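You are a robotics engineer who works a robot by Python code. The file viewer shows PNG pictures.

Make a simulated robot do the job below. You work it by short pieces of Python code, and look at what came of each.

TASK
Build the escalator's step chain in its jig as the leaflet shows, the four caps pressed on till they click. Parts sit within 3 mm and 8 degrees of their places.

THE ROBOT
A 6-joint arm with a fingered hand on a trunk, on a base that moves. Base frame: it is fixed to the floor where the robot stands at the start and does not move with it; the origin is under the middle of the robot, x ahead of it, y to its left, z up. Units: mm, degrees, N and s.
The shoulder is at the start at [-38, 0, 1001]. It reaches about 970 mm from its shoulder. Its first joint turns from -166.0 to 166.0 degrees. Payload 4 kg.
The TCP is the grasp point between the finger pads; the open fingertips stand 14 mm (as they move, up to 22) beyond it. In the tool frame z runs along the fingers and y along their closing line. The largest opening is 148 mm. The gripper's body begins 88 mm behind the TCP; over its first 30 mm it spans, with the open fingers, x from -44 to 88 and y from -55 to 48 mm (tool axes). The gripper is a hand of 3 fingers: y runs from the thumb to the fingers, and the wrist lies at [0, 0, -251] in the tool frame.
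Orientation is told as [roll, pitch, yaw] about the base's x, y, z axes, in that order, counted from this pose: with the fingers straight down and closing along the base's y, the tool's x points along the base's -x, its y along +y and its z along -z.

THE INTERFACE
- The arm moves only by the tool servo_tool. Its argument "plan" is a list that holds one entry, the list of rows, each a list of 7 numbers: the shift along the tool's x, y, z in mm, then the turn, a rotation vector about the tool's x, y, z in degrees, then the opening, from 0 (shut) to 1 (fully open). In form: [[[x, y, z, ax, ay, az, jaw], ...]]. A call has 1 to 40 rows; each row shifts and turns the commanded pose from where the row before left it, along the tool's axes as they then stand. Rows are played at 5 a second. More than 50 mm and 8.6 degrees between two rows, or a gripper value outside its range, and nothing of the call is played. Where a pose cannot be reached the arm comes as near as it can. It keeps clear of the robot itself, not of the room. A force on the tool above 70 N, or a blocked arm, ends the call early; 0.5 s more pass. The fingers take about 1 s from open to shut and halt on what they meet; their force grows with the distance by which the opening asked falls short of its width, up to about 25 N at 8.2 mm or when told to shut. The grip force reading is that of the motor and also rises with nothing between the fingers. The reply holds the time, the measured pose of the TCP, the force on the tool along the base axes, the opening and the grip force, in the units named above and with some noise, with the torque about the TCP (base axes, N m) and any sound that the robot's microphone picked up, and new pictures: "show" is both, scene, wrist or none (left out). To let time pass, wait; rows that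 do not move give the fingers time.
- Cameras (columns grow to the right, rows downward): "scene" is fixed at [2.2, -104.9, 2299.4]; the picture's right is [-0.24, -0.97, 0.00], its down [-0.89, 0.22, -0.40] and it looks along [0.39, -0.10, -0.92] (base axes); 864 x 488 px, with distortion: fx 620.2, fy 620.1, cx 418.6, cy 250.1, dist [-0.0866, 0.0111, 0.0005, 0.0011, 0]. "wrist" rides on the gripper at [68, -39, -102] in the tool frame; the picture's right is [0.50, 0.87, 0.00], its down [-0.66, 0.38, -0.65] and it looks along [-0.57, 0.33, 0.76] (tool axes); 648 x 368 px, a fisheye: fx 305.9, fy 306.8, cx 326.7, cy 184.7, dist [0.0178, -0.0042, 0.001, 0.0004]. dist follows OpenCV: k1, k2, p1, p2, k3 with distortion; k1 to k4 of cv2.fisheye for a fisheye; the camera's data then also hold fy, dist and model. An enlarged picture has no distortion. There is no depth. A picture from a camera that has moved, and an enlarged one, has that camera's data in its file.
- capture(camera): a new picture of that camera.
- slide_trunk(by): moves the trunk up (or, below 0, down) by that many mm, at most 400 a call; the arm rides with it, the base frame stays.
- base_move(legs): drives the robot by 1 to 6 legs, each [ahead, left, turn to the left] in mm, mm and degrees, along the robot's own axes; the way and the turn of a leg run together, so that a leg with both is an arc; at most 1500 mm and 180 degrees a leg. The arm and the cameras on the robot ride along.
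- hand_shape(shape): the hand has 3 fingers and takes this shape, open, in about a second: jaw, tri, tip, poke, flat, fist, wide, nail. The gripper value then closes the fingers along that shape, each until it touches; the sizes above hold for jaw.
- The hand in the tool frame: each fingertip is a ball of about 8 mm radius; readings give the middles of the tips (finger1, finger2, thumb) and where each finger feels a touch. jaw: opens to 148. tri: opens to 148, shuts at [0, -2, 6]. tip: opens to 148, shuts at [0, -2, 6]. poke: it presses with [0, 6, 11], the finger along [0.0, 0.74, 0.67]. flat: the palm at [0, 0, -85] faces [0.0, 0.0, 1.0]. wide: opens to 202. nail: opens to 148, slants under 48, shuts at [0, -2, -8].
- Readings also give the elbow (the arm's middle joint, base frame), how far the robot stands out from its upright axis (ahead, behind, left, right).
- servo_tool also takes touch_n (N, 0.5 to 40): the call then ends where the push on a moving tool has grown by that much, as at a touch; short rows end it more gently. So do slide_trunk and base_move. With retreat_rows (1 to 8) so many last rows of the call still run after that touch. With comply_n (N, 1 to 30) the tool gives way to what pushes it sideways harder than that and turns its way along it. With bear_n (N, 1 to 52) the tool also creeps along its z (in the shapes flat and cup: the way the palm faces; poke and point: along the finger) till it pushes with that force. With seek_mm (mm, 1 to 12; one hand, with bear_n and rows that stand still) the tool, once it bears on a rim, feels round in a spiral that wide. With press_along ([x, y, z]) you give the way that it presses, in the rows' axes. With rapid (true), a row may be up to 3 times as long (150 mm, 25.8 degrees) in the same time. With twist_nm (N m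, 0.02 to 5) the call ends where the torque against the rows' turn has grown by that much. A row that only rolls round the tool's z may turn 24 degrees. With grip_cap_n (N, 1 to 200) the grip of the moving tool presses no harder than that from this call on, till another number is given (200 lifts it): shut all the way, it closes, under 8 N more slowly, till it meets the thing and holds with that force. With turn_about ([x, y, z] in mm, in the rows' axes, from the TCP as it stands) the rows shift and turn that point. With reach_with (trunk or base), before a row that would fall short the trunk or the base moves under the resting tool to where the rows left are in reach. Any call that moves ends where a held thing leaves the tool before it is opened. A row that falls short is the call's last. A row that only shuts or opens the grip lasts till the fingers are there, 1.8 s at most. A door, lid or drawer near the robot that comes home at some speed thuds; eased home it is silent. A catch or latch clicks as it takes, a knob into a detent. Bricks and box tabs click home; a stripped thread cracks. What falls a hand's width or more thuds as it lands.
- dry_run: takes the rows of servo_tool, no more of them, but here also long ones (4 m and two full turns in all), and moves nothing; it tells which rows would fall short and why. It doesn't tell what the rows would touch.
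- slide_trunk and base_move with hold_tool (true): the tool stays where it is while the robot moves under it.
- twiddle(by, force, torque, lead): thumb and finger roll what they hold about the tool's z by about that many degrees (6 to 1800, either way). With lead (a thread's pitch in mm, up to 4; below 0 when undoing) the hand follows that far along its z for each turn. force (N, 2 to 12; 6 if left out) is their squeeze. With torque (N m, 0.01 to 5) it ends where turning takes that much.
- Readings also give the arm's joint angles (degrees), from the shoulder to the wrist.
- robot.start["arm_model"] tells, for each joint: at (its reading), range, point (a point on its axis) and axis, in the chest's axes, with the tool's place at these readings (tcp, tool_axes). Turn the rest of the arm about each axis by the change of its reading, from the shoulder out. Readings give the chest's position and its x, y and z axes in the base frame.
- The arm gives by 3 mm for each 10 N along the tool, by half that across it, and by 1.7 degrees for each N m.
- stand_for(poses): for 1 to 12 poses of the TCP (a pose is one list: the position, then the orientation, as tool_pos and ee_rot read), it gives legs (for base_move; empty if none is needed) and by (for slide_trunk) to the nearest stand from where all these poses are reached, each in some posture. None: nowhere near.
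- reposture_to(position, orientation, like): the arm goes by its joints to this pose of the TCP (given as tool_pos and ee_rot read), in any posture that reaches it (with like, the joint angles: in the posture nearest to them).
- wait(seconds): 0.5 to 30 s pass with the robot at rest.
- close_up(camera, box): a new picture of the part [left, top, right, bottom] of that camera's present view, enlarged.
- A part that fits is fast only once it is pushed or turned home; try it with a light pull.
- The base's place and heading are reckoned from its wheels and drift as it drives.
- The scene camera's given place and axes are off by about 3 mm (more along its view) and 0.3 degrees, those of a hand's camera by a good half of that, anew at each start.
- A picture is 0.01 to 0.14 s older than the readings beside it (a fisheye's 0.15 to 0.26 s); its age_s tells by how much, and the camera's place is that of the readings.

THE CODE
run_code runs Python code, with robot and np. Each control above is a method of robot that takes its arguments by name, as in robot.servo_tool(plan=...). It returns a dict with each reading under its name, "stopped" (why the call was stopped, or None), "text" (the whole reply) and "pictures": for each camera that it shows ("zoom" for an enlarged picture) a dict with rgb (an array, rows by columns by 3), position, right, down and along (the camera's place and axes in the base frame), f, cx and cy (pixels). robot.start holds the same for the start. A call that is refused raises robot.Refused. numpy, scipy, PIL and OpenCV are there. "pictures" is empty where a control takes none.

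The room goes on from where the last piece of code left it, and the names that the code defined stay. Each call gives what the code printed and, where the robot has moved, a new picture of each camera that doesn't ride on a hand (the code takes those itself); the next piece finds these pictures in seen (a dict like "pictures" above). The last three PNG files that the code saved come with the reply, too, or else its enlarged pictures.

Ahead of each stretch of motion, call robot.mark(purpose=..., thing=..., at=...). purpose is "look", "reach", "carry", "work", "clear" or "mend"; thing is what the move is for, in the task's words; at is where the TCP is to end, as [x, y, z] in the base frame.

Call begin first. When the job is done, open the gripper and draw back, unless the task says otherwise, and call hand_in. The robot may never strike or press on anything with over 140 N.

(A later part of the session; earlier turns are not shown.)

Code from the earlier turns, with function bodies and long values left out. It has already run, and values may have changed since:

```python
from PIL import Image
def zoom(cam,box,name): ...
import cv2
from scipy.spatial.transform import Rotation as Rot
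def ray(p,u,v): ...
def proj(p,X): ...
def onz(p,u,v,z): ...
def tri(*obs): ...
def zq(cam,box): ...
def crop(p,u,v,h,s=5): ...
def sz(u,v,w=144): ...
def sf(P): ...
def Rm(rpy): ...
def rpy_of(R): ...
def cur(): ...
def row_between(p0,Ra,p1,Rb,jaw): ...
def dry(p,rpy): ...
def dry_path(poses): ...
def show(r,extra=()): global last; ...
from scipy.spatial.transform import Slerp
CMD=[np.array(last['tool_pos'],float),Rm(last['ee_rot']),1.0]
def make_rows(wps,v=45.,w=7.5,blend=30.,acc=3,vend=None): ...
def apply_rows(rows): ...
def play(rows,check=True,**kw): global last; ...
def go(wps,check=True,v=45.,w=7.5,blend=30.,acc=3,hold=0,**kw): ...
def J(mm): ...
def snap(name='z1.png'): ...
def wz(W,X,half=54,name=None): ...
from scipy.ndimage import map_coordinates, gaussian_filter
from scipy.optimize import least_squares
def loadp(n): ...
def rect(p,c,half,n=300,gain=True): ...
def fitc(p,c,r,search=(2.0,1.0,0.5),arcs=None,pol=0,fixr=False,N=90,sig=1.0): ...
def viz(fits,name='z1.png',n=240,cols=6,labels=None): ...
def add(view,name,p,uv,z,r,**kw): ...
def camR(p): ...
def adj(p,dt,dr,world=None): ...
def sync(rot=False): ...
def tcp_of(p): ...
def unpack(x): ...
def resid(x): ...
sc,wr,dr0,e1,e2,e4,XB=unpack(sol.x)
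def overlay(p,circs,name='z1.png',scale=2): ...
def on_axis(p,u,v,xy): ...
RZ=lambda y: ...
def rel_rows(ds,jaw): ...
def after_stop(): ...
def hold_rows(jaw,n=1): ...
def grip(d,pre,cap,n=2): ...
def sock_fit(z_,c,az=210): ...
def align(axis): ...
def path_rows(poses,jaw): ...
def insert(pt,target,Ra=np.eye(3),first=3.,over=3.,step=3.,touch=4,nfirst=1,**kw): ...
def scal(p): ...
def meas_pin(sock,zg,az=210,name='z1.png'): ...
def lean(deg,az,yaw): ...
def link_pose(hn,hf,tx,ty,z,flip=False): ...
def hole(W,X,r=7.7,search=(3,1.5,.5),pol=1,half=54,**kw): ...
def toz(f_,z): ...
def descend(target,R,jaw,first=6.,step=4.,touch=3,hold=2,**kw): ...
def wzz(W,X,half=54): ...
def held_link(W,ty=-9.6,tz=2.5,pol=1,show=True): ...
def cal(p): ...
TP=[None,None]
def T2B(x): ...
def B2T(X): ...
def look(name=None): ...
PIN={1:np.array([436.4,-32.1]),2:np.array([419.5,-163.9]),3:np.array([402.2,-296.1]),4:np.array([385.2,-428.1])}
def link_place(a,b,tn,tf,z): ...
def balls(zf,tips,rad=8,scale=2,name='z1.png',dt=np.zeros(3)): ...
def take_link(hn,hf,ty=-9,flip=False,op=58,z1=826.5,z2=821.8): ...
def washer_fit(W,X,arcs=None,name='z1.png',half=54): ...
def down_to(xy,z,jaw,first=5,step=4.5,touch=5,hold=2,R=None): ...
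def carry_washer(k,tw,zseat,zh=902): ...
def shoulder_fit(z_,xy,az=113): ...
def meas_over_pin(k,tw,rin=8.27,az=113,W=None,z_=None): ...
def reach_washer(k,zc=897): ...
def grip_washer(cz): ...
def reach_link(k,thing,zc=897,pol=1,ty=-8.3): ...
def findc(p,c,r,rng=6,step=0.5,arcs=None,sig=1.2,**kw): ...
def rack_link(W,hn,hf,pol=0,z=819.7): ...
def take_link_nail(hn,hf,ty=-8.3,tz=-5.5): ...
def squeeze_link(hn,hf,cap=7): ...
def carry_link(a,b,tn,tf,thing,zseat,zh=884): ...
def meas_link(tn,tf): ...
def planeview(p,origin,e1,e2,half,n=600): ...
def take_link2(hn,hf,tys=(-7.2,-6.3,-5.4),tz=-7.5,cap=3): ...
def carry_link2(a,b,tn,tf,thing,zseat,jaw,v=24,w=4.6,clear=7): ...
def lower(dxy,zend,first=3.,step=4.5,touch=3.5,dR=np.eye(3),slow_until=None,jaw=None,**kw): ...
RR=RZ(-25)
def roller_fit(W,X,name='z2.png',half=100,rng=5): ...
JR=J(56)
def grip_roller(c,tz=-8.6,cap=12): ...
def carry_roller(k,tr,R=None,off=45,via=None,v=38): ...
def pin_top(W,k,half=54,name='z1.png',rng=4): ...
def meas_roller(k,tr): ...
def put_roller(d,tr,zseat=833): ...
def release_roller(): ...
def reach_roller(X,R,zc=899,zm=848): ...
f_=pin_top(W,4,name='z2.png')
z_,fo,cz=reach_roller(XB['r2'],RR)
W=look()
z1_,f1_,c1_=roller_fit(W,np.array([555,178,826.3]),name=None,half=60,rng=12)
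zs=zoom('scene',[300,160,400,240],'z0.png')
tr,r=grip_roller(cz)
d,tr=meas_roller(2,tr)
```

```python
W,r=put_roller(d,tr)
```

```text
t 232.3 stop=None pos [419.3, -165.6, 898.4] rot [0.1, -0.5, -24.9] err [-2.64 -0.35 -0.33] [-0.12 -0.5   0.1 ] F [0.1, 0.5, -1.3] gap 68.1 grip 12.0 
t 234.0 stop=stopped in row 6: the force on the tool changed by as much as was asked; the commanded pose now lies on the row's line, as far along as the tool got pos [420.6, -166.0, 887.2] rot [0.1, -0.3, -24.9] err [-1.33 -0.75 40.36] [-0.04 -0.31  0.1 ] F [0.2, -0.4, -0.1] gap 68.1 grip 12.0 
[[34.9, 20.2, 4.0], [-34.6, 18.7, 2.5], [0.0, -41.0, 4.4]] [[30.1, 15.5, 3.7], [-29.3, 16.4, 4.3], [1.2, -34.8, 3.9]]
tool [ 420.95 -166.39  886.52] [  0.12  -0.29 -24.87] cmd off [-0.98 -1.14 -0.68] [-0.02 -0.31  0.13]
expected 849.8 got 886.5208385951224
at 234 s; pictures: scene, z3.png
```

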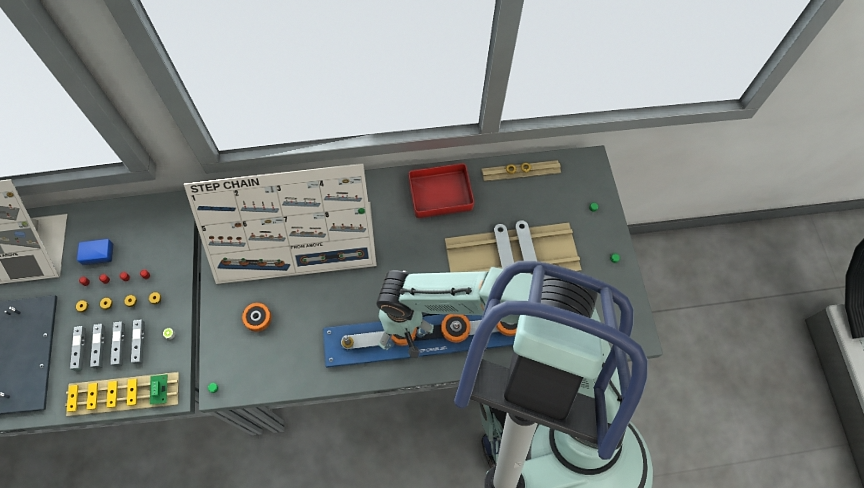

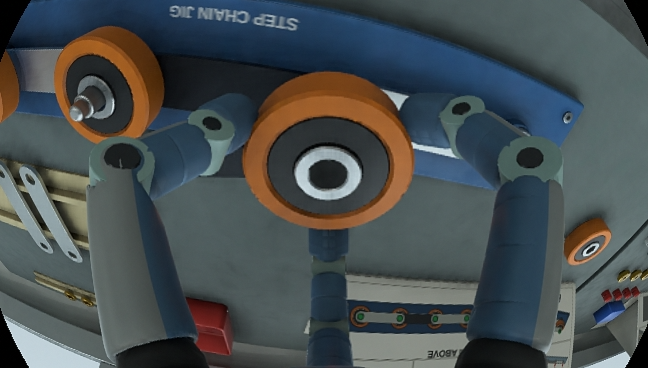

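```python
print(r['text'][:260])
z_,fo,cz=roller_fit(W,T2B(tr),half=125,rng=2,name='z1.png')
z3_,f3,c3=roller_fit(W,np.r_[PIN[3],857.6],half=70,rng=4,name='z2.png')
p3=pin_top(W,3,name='z3.png')
print('roller axis - pin3(top at 877.4)',cz[:2]-p3['c'][:2],'nominal',PIN[2]-PIN[3])
print('roller axis - hub3 by size',cz[:2]-c3[:2], c3)
zz=wzz(W,T2B(tr),30); Image.fromarray((np.clip(zz['rgb']/90.,0,1)**.7*255).astype(np.uint8)).save('z1.png')
```

```text
time: 234.0
tool_pos: [420.6, -166.0, 887.2]
ee_rot: [0.1, -0.3, -24.9]
force: [0.2, -0.4, -0.1]
wrist_torque: [-0.01, -0.01, 0.0]
finger_gap: 68.1
grasp_force: 12.0
shape: nail
fingertips: [[34.9, 20.2, 4.0], [-34.6, 18.7, 2.5], [0.0, -41.0, 4.4]]
touch: [[30
[ 420.26 -167.46  894.19] [ 0.14 -1.25 -7.67] 25.81 1.0
[ 420.24 -167.49  894.19] [ 0.15 -1.28 -7.67] 16.68 1.0
by size [ 419.99 -167.48  894.51] [ 0.38 -1.38 -7.99]
[ 405.34 -296.54  857.6 ] [ -40.42 -124.71   28.86] 26.12 0.89
[ 405.59 -297.69  857.6 ] [ -41.13 -125.65   28.87] 16.63 0.92
by size [ 404.4  -294.7   859.57] [ -38.8  -123.43   26.89]
pin top [ 404.96 -297.12  877.4 ] 6.36 0.91 vs PIN [ 1.56 -0.62]
roller axis - pin3(top at 877.4) [ 15.02 129.64] nominal [ 17.2 131.5]
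roller axis - hub3 by size [ 15.58 127.22] [ 404.4  -294.7   859.57]
at 234 s; pictures: z2.png, z3.png, z1.png
```

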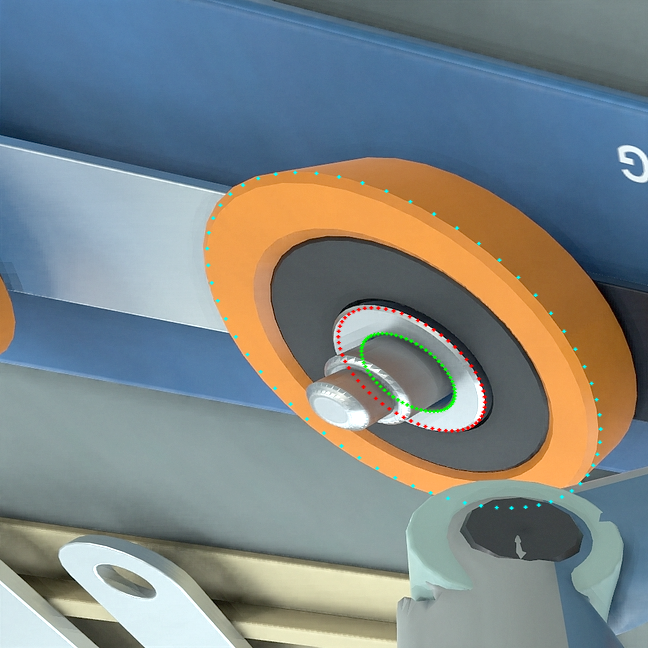

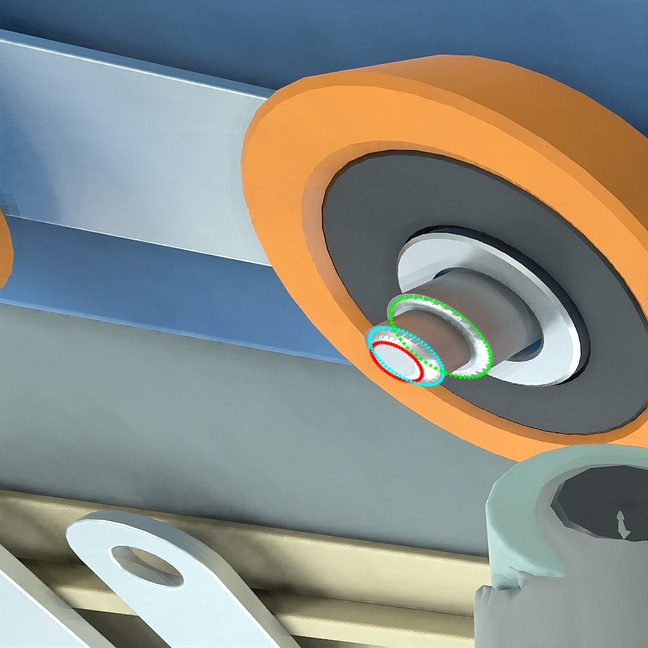

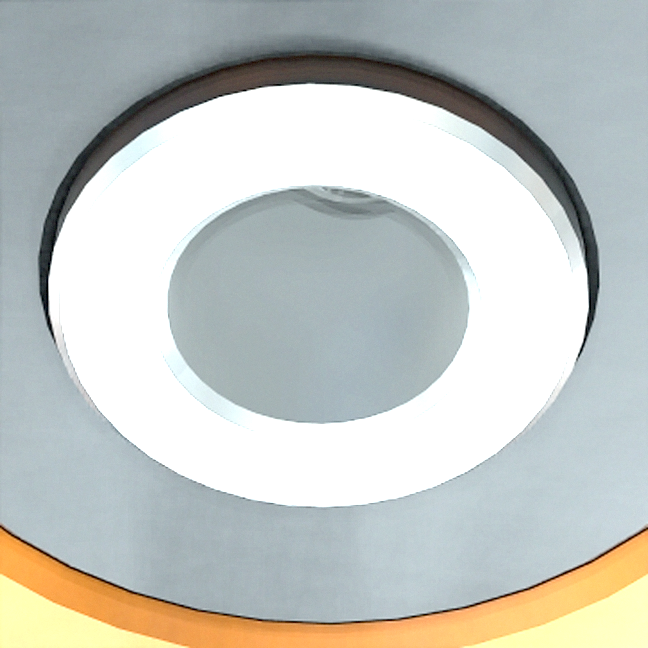

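```python
cz=T2B([0.26,-1.32,-7.85])
ims=[]
for dx in (0,1,2):
    c=np.r_[cz[:2]+[dx,1.6],cz[2]-16.7]
    im=overlay(zz,[(c,3.1),(c-[0,0,1.9],4.7,(0,255,255)),(cz-[0,0,0.7],7.6,(0,255,0)),(cz-[0,0,23.8],7.6,(255,255,0))],None,2)
    im=(np.clip(im/ max(np.percentile(im[380:440,560:800],99),1),0,1)*255).astype(np.uint8)
    ims.append(im[300:520,440:900])
raw=cv2.resize(zz['rgb'],None,fx=2,fy=2,interpolation=cv2.INTER_CUBIC)[300:520,440:900].astype(float)
raw=(np.clip((raw-15)/70,0,1)*255).astype(np.uint8)
Image.fromarray(np.vstack([np.hstack([raw,ims[0]]),np.hstack(ims[1:])])).save('z1.png')
```

```text
at 234 s; pictures: z1.png
```

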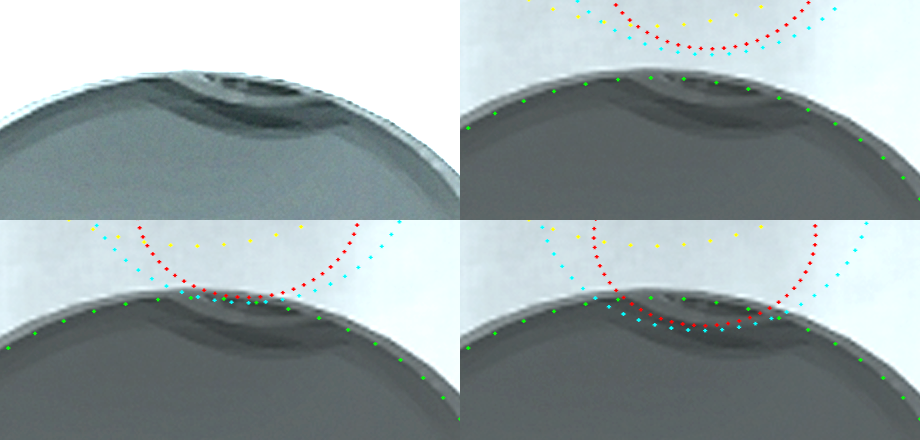

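```python
r=play(rel_rows([[1.6,1.55,0.6]],JR)+hold_rows(JR,1))
zb=24.5-7.85
r=lower([0,0],833+zb-3,first=2,slow_until=865+zb,jaw=JR,touch=3.5)
W=look('z3.png'); print('expected',833+zb,'got',TP[0][2])
```

```text
t 234.5 stop=None pos [421.7, -164.2, 888.2] rot [0.0, -0.3, -24.9] err [-0.85  0.64  1.08] [-0.13 -0.27  0.1 ] F [-0.5, 0.0, -2.1] gap 68.7 grip 11.6 
t 237.3 stop=stopped in row 11: the force on the tool changed by as much as was asked; the commanded pose now lies on the row's line, as far along as the tool got pos [420.6, -164.3, 852.9] rot [0.0, -0.3, -24.9] err [-1.95  0.54  6.25] [-0.13 -0.27  0.1 ] F [0.3, 1.1, -0.4] gap 69.0 grip 12.3 
[[34.9, 18.9, 4.1], [-33.7, 18.8, 4.4], [0.0, -40.7, 5.5]] [[30.4, 16.1, 3.8], [-29.1, 14.7, 4.1], [0.6, -36.0, 3.4]]
tool [ 421.4  -163.61  851.6 ] [ -0.04  -0.27 -24.84] cmd off [-1.15  1.23 -1.3 ] [-0.15 -0.23  0.16]
expected 849.65 got 851.6027129787745
at 237 s; pictures: scene, z3.png
```

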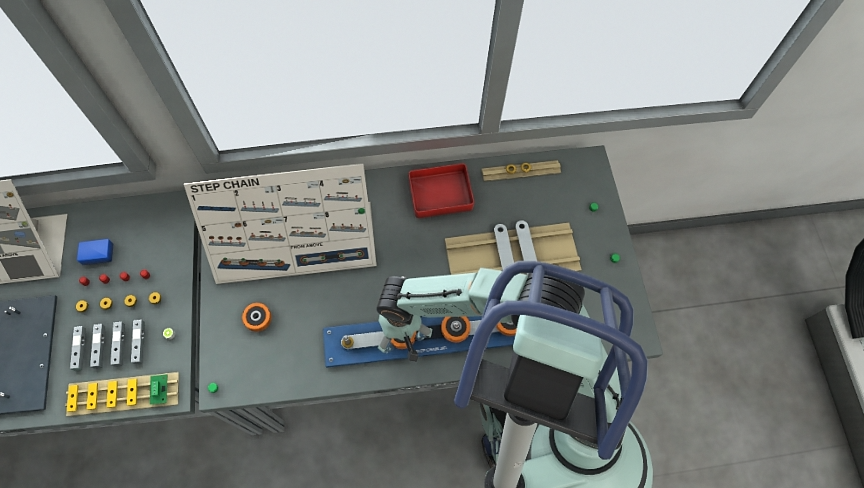

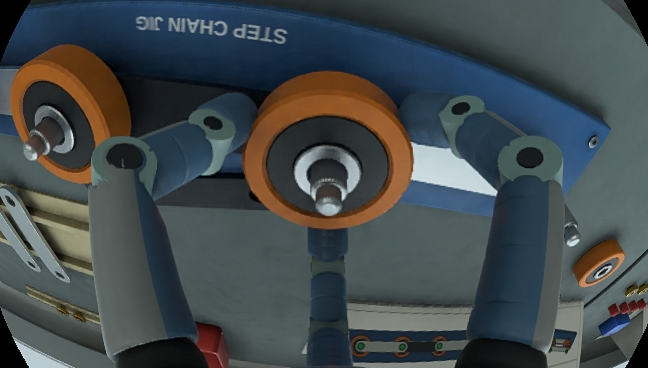

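```python
release_roller()
p0=CMD[0].copy()
r=go([([*p0[:2],905],CMD[1],J(86))],v=28,acc=2)
h0=r['robot x, y, heading']
robot.mark(purpose='reach',thing='roller',at=[*XB['r1'][:2],818])
r=robot.base_move(legs=[[19,165,0]]); show(r,['robot x, y, heading'])
h1=r['robot x, y, heading']; CMD[1]=Rot.from_rotvec([0,0,h1[2]-h0[2]],degrees=True).as_matrix()@CMD[1]
W=look('z3.png')
z1_,f1_,c1_=roller_fit(W,XB['r1'],name='z2.png',half=70,rng=12)
```

```text
t 238.4 stop=None pos [420.5, -164.5, 853.0] rot [0.0, -0.3, -24.9] err [-0.9  -0.89  1.4 ] [-0.13 -0.27  0.1 ] F [-0.8, -0.1, -0.4] gap 81.0 grip 0.1 
None
t 239.5 stop=None pos [421.7, -163.3, 904.9] rot [0.1, -0.3, -24.9] err [ 0.29  0.31 -0.1 ] [-0.04 -0.31  0.1 ] F [0.2, 0.0, -0.1] gap 85.6 grip 0.0 
t 241.7 stopped None pos [440.7, 0.3, 905.3] rot [0.1, -0.3, -24.8] F [0.1, -0.5, 0.6] gap 85.6 grip 0.2
robot x, y, heading [166.9, -348.5, -0.3]
tool [441.86  -0.45 904.46] [  0.09  -0.25 -24.75] cmd off [ 20.45 163.16  -0.54] [-0.03 -0.26  0.25]
[562.77 175.45 826.3 ] [-35.84 210.23  78.64] 25.9 0.96
[563.11 175.91 826.3 ] [-35.95 210.79  78.64] 15.35 0.94
by size [561.37 174.15 827.56] [-35.11 208.47  77.38]
at 242 s; pictures: scene, z3.png, z2.png
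```

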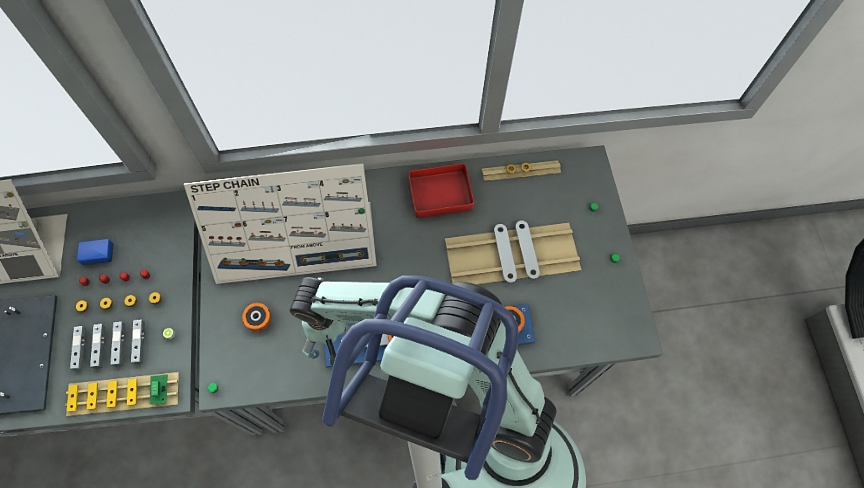

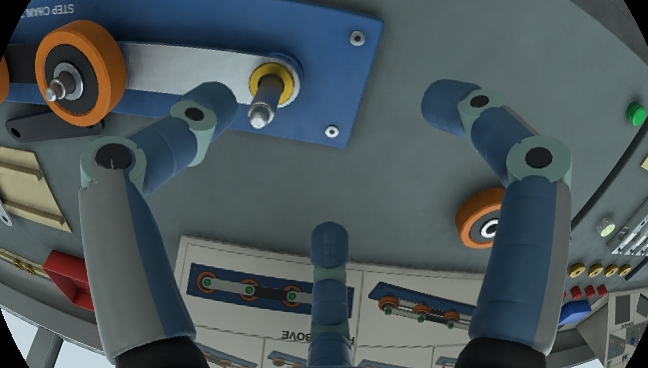

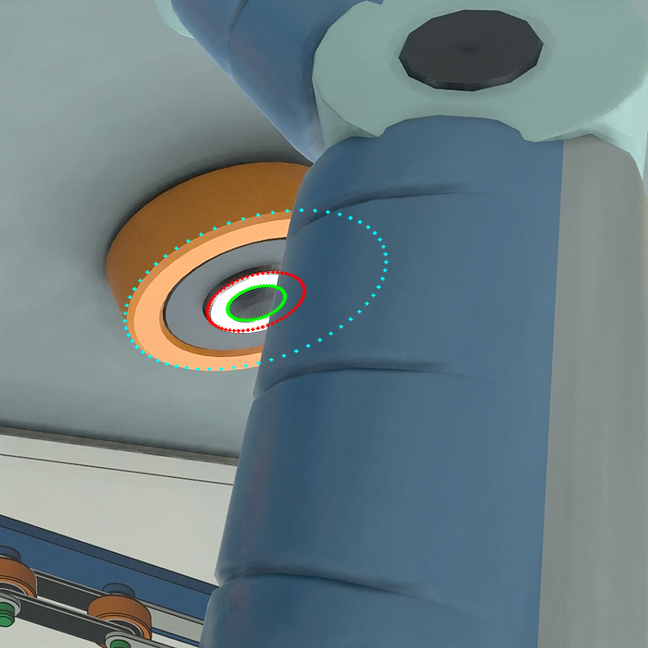

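```python
p1=pin_top(W,1,rng=7); dr1=p1['c'][:2]-PIN[1]
zC=wzz(W,[405,310,810],40); Image.fromarray(zC['rgb']).save('capC.png')
X=np.array([562.3,176,826.3]); p0=CMD[0].copy()
r=go([(np.r_[(p0+(X-p0)*0.3)[:2],900],RR,J(86)),([*X[:2],872],RR,J(86)),([*X[:2],848],RR,J(86))],hold=3,blend=20,v=42)
W=look('z3.png'); z_,fo,cz=roller_fit(W,X,rng=7,half=110)
```

```text
pin top [439.37 -35.88 877.4 ] 5.96 0.98 vs PIN [ 1.67 -2.68]
t 243.9 stop=None pos [561.5, 179.3, 849.5] rot [0.0, -0.3, -24.8] err [-0.8   3.32  1.49] [-0.13 -0.27  0.2 ] F [0.0, -0.6, -0.2] gap 85.6 grip 0.1 
tool [561.81 178.03 849.9 ] [ -0.    -0.26 -24.8 ] cmd off [-0.49  2.05  1.89] [-0.11 -0.23  0.2 ]
[563.46 178.03 826.3 ] [-1.4   0.69 23.61] 25.84 1.0
[563.46 178.03 826.3 ] [-1.4   0.69 23.61] 16.67 1.0
by size [563.08 178.   826.87] [-1.07  0.51 23.04]
at 244 s; pictures: scene, capC.png, z3.png, z2.png
```

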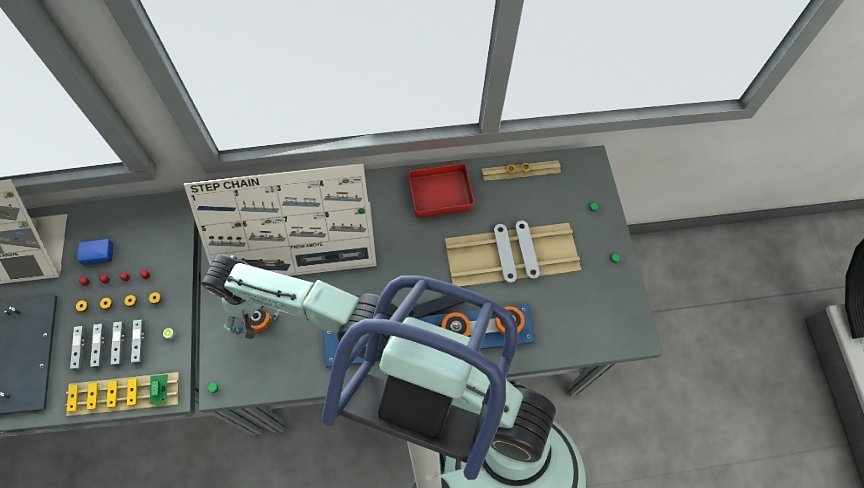

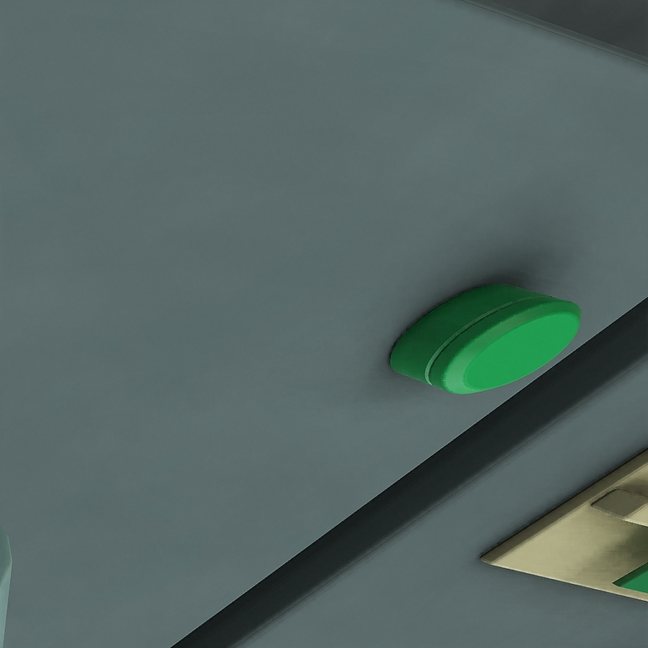

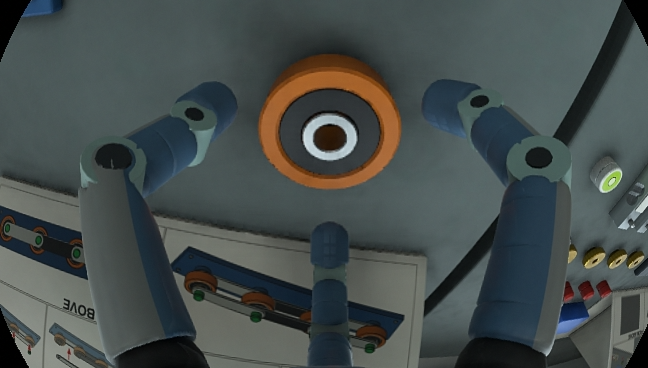

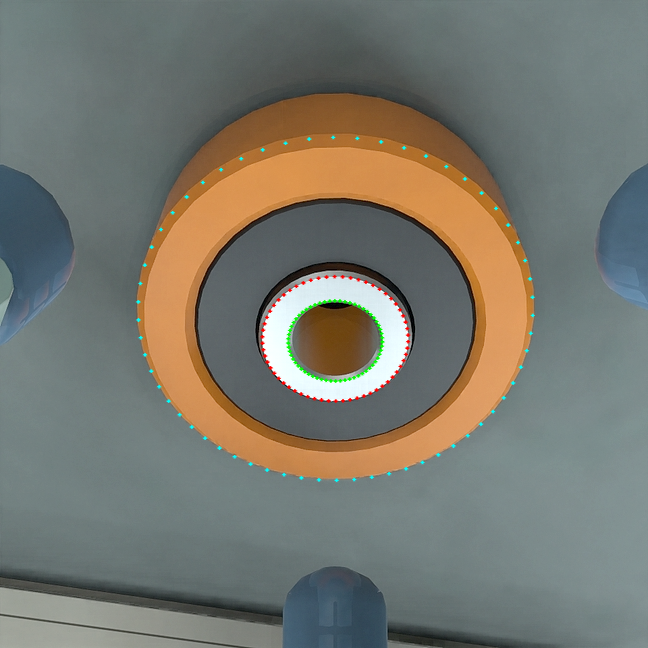

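```python
def carry_roller(k,tr,R=None,off=45,via=None,v=38):
    R=CMD[1] if R is None else R
    zh=877.4+9+24.5+tr[2]
    cam=R@np.array([67.9,-39,0]); u=cam/np.linalg.norm(cam)
    tgt=np.r_[PIN[k],zh]-R@np.r_[tr[:2],0]; pre=tgt-u*off
    robot.mark(purpose='carry',thing='roller',at=[*tgt[:2],833+24.5+tr[2]])
    p0=CMD[0].copy(); d=pre-p0; d[2]=0; L=np.linalg.norm(d); S_=Slerp([0,1],Rot.from_matrix([CMD[1],R]))
    f=min(0.35,40/L)
    wps=[(p0+[0,0,30],CMD[1],JR),(np.r_[(p0+d*f)[:2],zh+3],S_([f]).as_matrix()[0],JR)]+(via or [])+[(pre+[0,0,2],R,JR)]
    r=go(wps,hold=3,v=v,blend=22,acc=4,w=7)
    print(r['fingertips'],r.get('touch'),r.get('mean force')); assert not r['stopped']
tr,r=grip_roller(cz)
assert r['grasp_force']>9 and all(t is not None for t in r['touch'])
carry_roller(1,tr)
d,tr=meas_roller(1,tr)
```

```text
t 246.2 stop=None pos [563.2, 180.1, 816.8] rot [0.0, -0.3, -24.7] err [ 0.1   1.67 -1.47] [-0.13 -0.27  0.3 ] F [-1.2, 0.4, 0.3] gap 67.8 grip 11.9 
[[34.0, 19.7, 2.5], [-34.5, 19.8, 3.7], [0.5, -40.2, 2.6]] [[30.0, 18.4, 3.4], [-29.3, 17.1, 2.8], [-0.7, -34.7, 2.6]] [0.02, 0.37, 0.51]
tool [563.67 177.07 815.35] [ -0.03  -0.31 -24.78] cmd off [ 0.57 -1.36 -2.92] [-0.16 -0.27  0.22]
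[564.31 176.77 823.95] [-0.75 -0.01 -8.6 ] 25.99 1.0
[564.33 176.78 823.95] [-0.77 -0.   -8.6 ] 16.82 1.0
by size [563.5  176.7  824.92] [-0.05 -0.42 -9.57]
t 249.1 stop=None pos [481.9, -26.5, 905.0] rot [0.1, -0.3, -24.8] err [-0.77  2.45  1.68] [-0.04 -0.31  0.2 ] F [0.7, 0.2, -2.1] gap 67.8 grip 12.4 
[[34.0, 19.7, 2.5], [-34.5, 19.8, 3.7], [0.5, -40.2, 2.6]] [[28.4, 17.1, 2.2], [-29.7, 17.2, 3.3], [-1.1, -34.7, 2.5]] [0.0, -0.28, -1.49]
tool [482.27 -27.09 903.75] [  0.    -0.3  -24.72] cmd off [-0.4   1.87  0.42] [-0.12 -0.27  0.28]
[482.16 -27.63 913.32] [-0.18 -0.54 -9.57] 25.72 1.0
[482.18 -27.64 913.32] [-0.2  -0.54 -9.57] 16.62 1.0
by size [482.15 -27.63 913.33] [-0.17 -0.54 -9.59]
pin top [438.51 -31.94 877.4 ] 6.25 0.98 vs PIN [0.81 1.26]
move [-43.64  -4.31]
at 249 s; pictures: scene, z3.png, z2.png, z1.png
```

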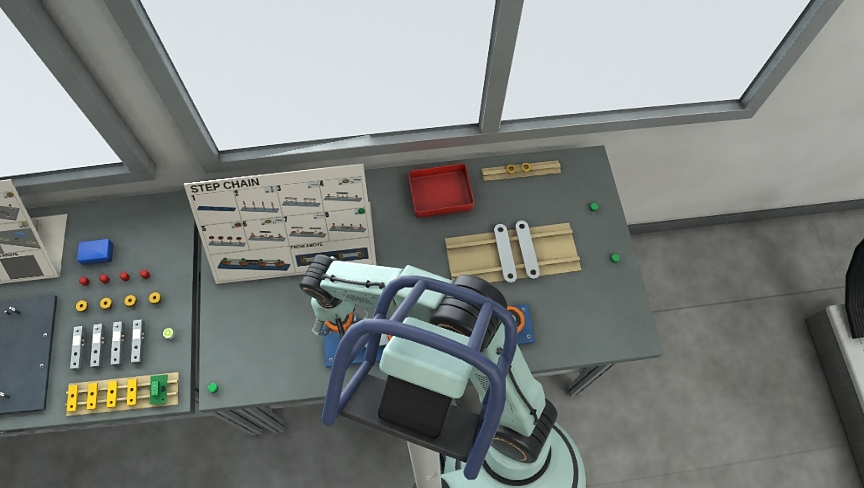

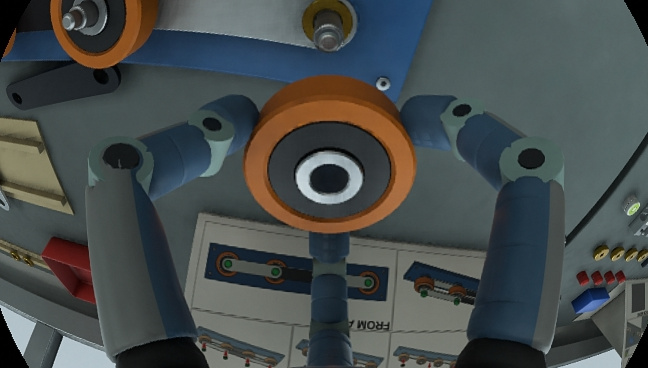

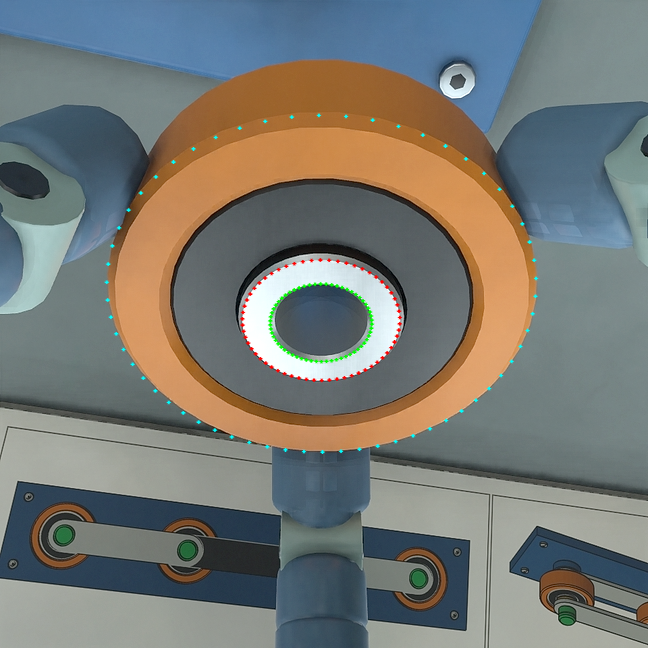

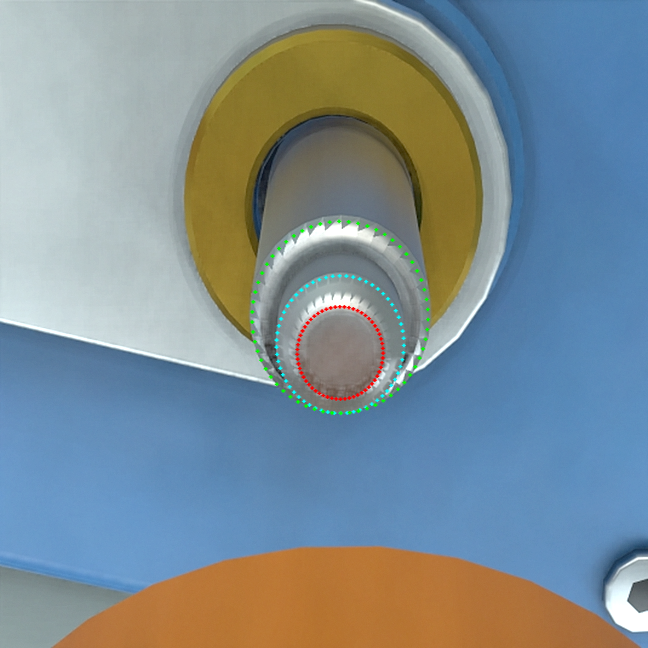

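```python
W,r=put_roller(d+[0.1,0.3],tr)
```

```text
t 250.3 stop=None pos [439.5, -31.4, 898.4] rot [0.1, -0.4, -24.8] err [ 0.77 -0.3   1.59] [-0.08 -0.4   0.2 ] F [0.0, 0.0, -1.9] gap 67.8 grip 11.9 
t 253.9 stop=stopped in row 15: the force on the tool changed by as much as was asked; the commanded pose now lies on the row's line, as far along as the tool got pos [439.0, -30.5, 849.0] rot [0.0, -0.3, -24.7] err [0.27 0.6  4.08] [-0.13 -0.27  0.3 ] F [0.0, 0.3, -0.1] gap 67.6 grip 11.6 
[[33.8, 20.6, 3.3], [-35.2, 20.1, 3.0], [0.5, -40.2, 2.6]] [[28.4, 18.2, 3.0], [-30.7, 16.9, 3.2], [-0.8, -35.3, 3.1]]
tool [439.36 -31.76 848.94] [ -0.06  -0.32 -24.76] cmd off [ 0.63 -0.66 -0.06] [-0.19 -0.26  0.23]
expected 847.9 got 848.9375505322006
at 254 s; pictures: scene, z3.png
```

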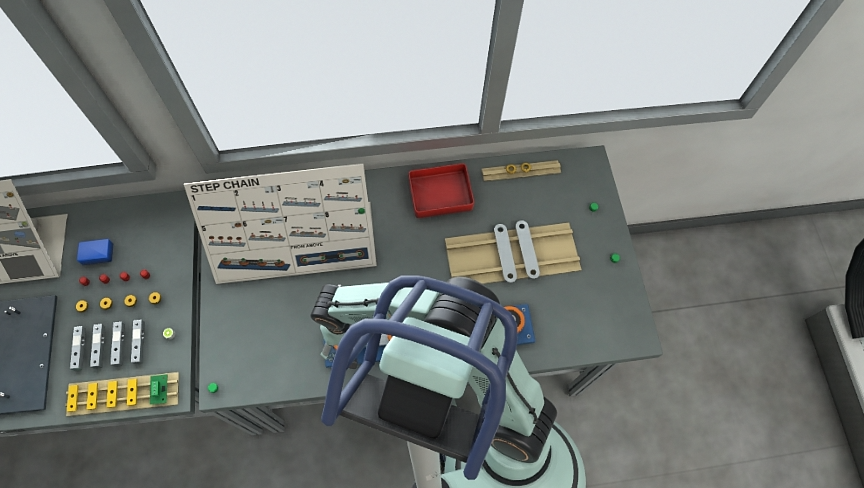

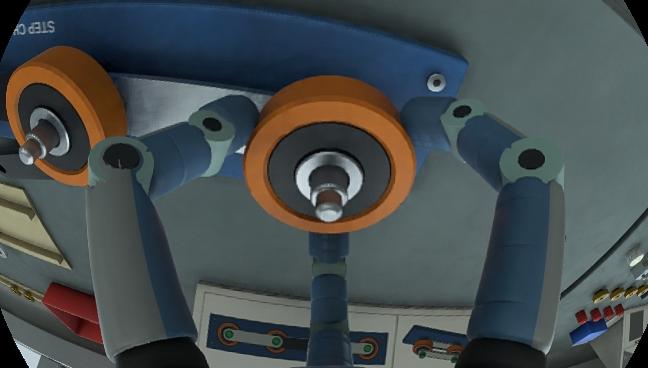

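```python
release_roller()
p0=CMD[0].copy()
r=go([([*p0[:2],900],CMD[1],J(86)),([p0[0]+75,p0[1]-60,908],RZ(0),J(60))],v=34,acc=2,blend=20,w=8)
h0=r['robot x, y, heading']
robot.mark(purpose='reach',thing='black link',at=[472,-269,809])
r=robot.base_move(legs=[[-19,-165,0]]); show(r,['robot x, y, heading','chest position'])
h1=r['robot x, y, heading']; CMD[1]=Rot.from_rotvec([0,0,h1[2]-h0[2]],degrees=True).as_matrix()@CMD[1]
W=look('z3.png')
im=rect(W,[470,-265,812],110,880); Image.fromarray(im).save('z1.png')
```

```text
t 255.0 stop=None pos [438.3, -32.1, 849.3] rot [0.0, -0.3, -24.7] err [-1.06 -0.34  0.36] [-0.13 -0.27  0.3 ] F [-0.7, 0.0, 0.6] gap 81.1 grip 0.1 
None
t 256.7 stop=None pos [514.4, -92.1, 908.3] rot [0.0, 0.1, 0.4] err [ 0.04 -0.36  0.3 ] [-0.   0.1  0.4] F [-0.2, -0.1, 0.4] gap 67.0 grip 7.3 
t 258.7 stopped None pos [494.4, -258.6, 908.4] rot [-0.1, 0.0, 0.3] F [0.5, -0.6, 0.4] gap 59.3 grip 0.0
robot x, y, heading [150.1, -514.4, -0.1]
chest position [80.7, -516.3, 1007.7]
tool [ 495.59 -259.64  908.01] [-0.06 -0.05  0.15] cmd off [ -18.77 -167.9     0.02] [-0.06 -0.05 -0.05]
at 259 s; pictures: scene, z3.png, z1.png
```

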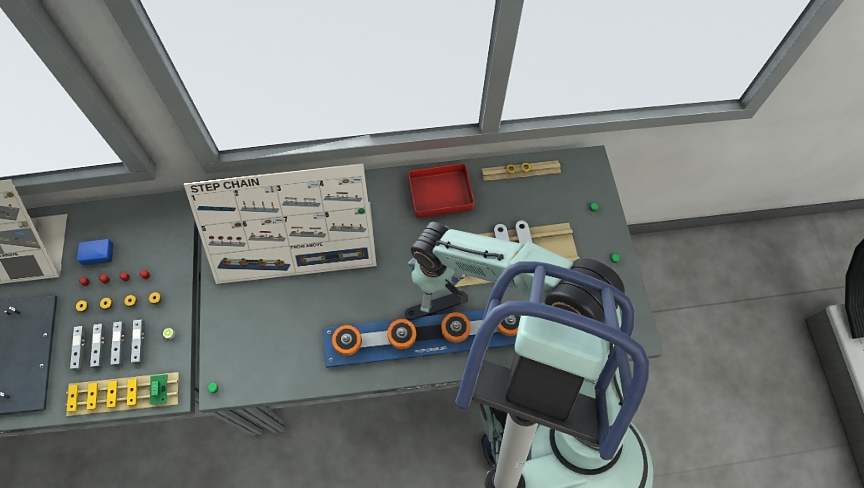

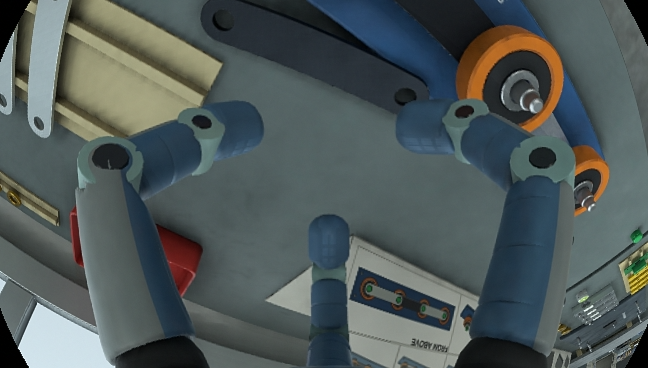

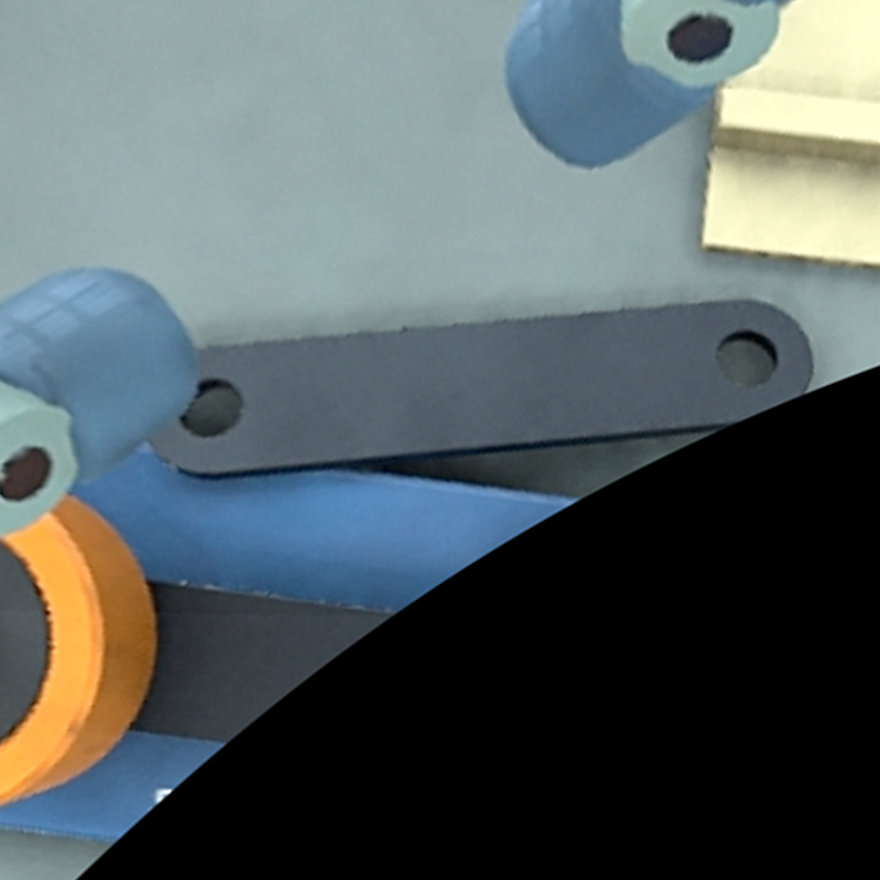

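```python
p2=pin_top(W,2,rng=7)
def link_model(q,ds=2.0,zoff=0):
    """q: centre of top face xyz, rotvec deg (applied to link along +x). returns pts, normals (in plane)"""
    R=Rot.from_rotvec(q[3:],degrees=True).as_matrix()@R0L
    P=[];N=[]
    for s in np.arange(-66,66.1,ds):
        P+=[[s,17,0],[s,-17,0]];N+=[[0,1,0],[0,-1,0]]
    for sg in (1,-1):
        for a in np.radians(np.arange(-85,86,7)):
            P.append([sg*(66.55+17*np.cos(a)),17*np.sin(a),0]);N.append([sg*np.cos(a),np.sin(a),0])
        for a in np.radians(np.arange(0,360,10)):
            P.append([sg*66.55+7.75*np.cos(a),7.75*np.sin(a),0]);N.append([-np.cos(a),-np.sin(a),0])
    P=np.array(P,float);P[:,2]+=zoff
    return P@R.T+q[:3],np.array(N,float)@R.T,R
def draw(p,X,name=None,scale=1.,col=(255,0,0),im=None):
    if im is None: im=overlay(p,[],None,scale)
    for u,v in proj(p,X):
        if -10<u<2000 and -10<v<2000: cv2.circle(im,(int(((u+.5)*scale-.5)*16),int(((v+.5)*scale-.5)*16)),16,col,-1,cv2.LINE_AA,4)
    if name: Image.fromarray(im).save(name)
    return im
R0L=Rot.from_rotvec(np.array([np.cos(np.radians(82.6)),np.sin(np.radians(82.6)),0])*12.6,degrees=True).as_matrix()@Rot.from_rotvec([0,0,95.3],degrees=True).as_matrix()
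print(R0L[:,2])
q0=np.array([484,-275,813.5,0,0,0.])
zl=wzz(W,[478,-208,815],60); zr=wzz(W,[490,-341,812],60); zm=wzz(W,[484,-275,813],70)
ims=[draw(z,link_model(q0)[0]) for z in (zr,zm,zl)]
Image.fromarray(np.hstack(ims)).save('z2.png')
```

```text
pin top [ 421.54 -170.66  877.4 ] 6.31 1.0 vs PIN [ 0.94 -5.66]
[ 0.22 -0.03  0.98]
at 259 s; pictures: z1.png, z2.png
```

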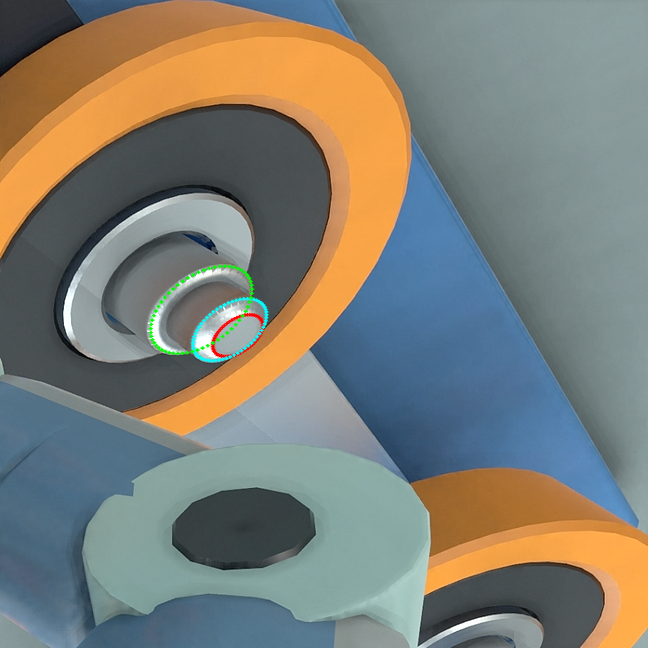

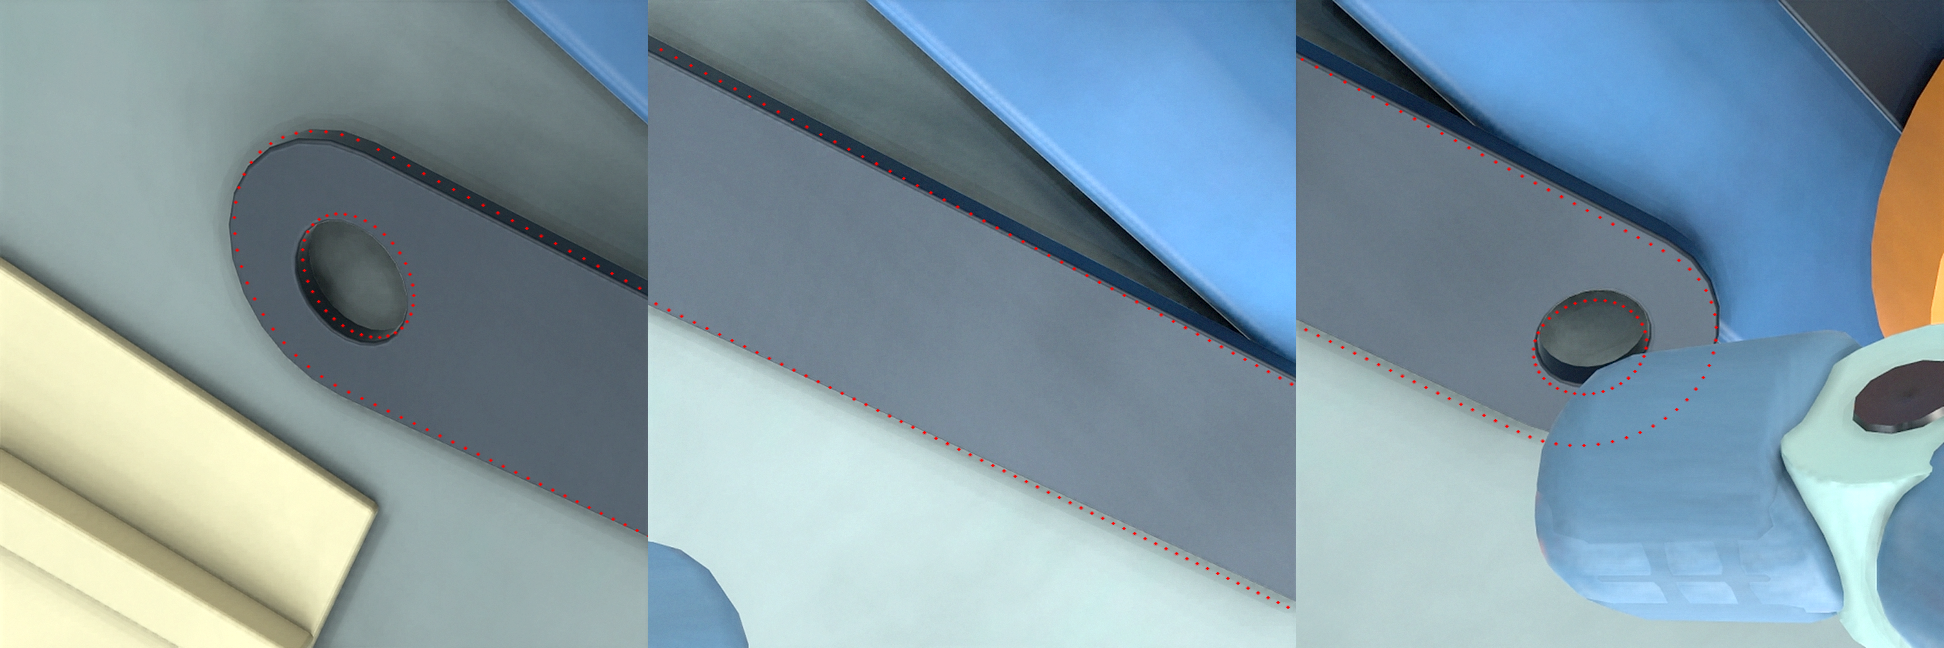

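```python
def fit_edges(zs,q,model,searches=(2.0,1.0,0.5,0.3),free=None,prior=None,maskf=None):
    ims=[np.log(gaussian_filter(z['rgb'].astype(float),(1.0,1.0,0))+8) for z in zs]; q=np.array(q,float)
    for s in searches:
        P,N=model(q)[:2]; obs=[]
        t=np.linspace(-s,s,31)
        for k,(z,im) in enumerate(zip(zs,ims)):
            X=P[:,None]+N[:,None]*t[None,:,None]; uv=proj(z,X.reshape(-1,3)).reshape(len(P),31,2)
            H,Wd=im.shape[:2]; ins=((uv[...,0]>2)&(uv[...,0]<Wd-3)&(uv[...,1]>2)&(uv[...,1]<H-3)).all(1)
            if maskf is not None: ins&=maskf(k,uv[:,15],P)
            prof=np.stack([map_coordinates(im[...,c],[uv[...,1].ravel(),uv[...,0].ravel()],order=1,mode='nearest') for c in range(3)],-1).reshape(len(P),31,3)
            G=np.linalg.norm(np.gradient(prof,axis=1),axis=2); j=np.argmax(G*np.exp(-.5*(t/(1.0*s))**2),1); g=G[np.arange(len(P)),j]/(2*s/30)
            ok=ins&(j>0)&(j<30)&(g>0.25)
            for i in np.where(ok)[0]:
                tv=np.cross(N[i],model(q)[2][:,2]) if False else None
            e=uv[np.arange(len(P)),j]
            Rz_=model(q)[2][:,2]; T=np.cross(N,Rz_); tt=proj(z,P+T*0.3)-proj(z,P-T*0.3); nn=np.stack([-tt[:,1],tt[:,0]],1); sc_=np.linalg.norm(tt,axis=1)/0.6; nn/=np.linalg.norm(nn,axis=1)[:,None]
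            obs.append((z,ok,e,nn,np.median(sc_[ok]) if ok.any() else 1))
        def f(qq):
            P_=model(qq)[0]; out=[((proj(z,P_)-e)*nn).sum(1)[ok]/s_ for z,ok,e,nn,s_ in obs]
            if prior is not None: out.append(prior(qq))
            return np.concatenate(out)
        res=least_squares(f,q,loss='cauchy',f_scale=max(0.12,s*0.2)); q=res.x
    rr=f(q); print('n',len(rr),'med',np.median(np.abs(rr)).round(3)); return q
q=fit_edges([zr,zm,zl],q0,link_model,maskf=lambda k,uv,P:~((k==2)&(uv[:,0]>235)&(uv[:,1]>335)))
P_,N_,RLk=link_model(q); print(q,'normal',RLk[:,2],'tilt',np.degrees(np.arccos(RLk[2,2])),'az',np.degrees(np.arctan2(RLk[1,2],RLk[0,2])),'dir',RLk[:,0])
print('lowest bottom',link_model(q,zoff=-5)[0][:,2].min())
ims=[draw(z,P_) for z in (zr,zm,zl)]
Image.fromarray(np.hstack(ims)).save('z2.png')
# jig edge from the middle zoom
e1=onz(zm,228,4,813.3); e2=onz(zm,596,332,813.3); print('edge',e1,e2)
for e in (e1,e2): print('edge below link bottom plane',(e-(q[:3]-5*RLk[:,2]))@RLk[:,2])
```

```text
n 280 med 0.017
[ 483.89 -275.62  813.49    0.15    0.23    1.16] normal [ 0.22 -0.03  0.97] tilt 12.842351412599568 az -6.7933015962347945 dir [-0.11  0.99  0.05]
lowest bottom 801.4439179847101
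edge [ 453.85 -306.35  813.3 ] [ 462.31 -241.5   813.3 ]
edge below link bottom plane -1.008850741371549
edge below link bottom plane -0.8459847736157945
at 259 s; pictures: z2.png
```

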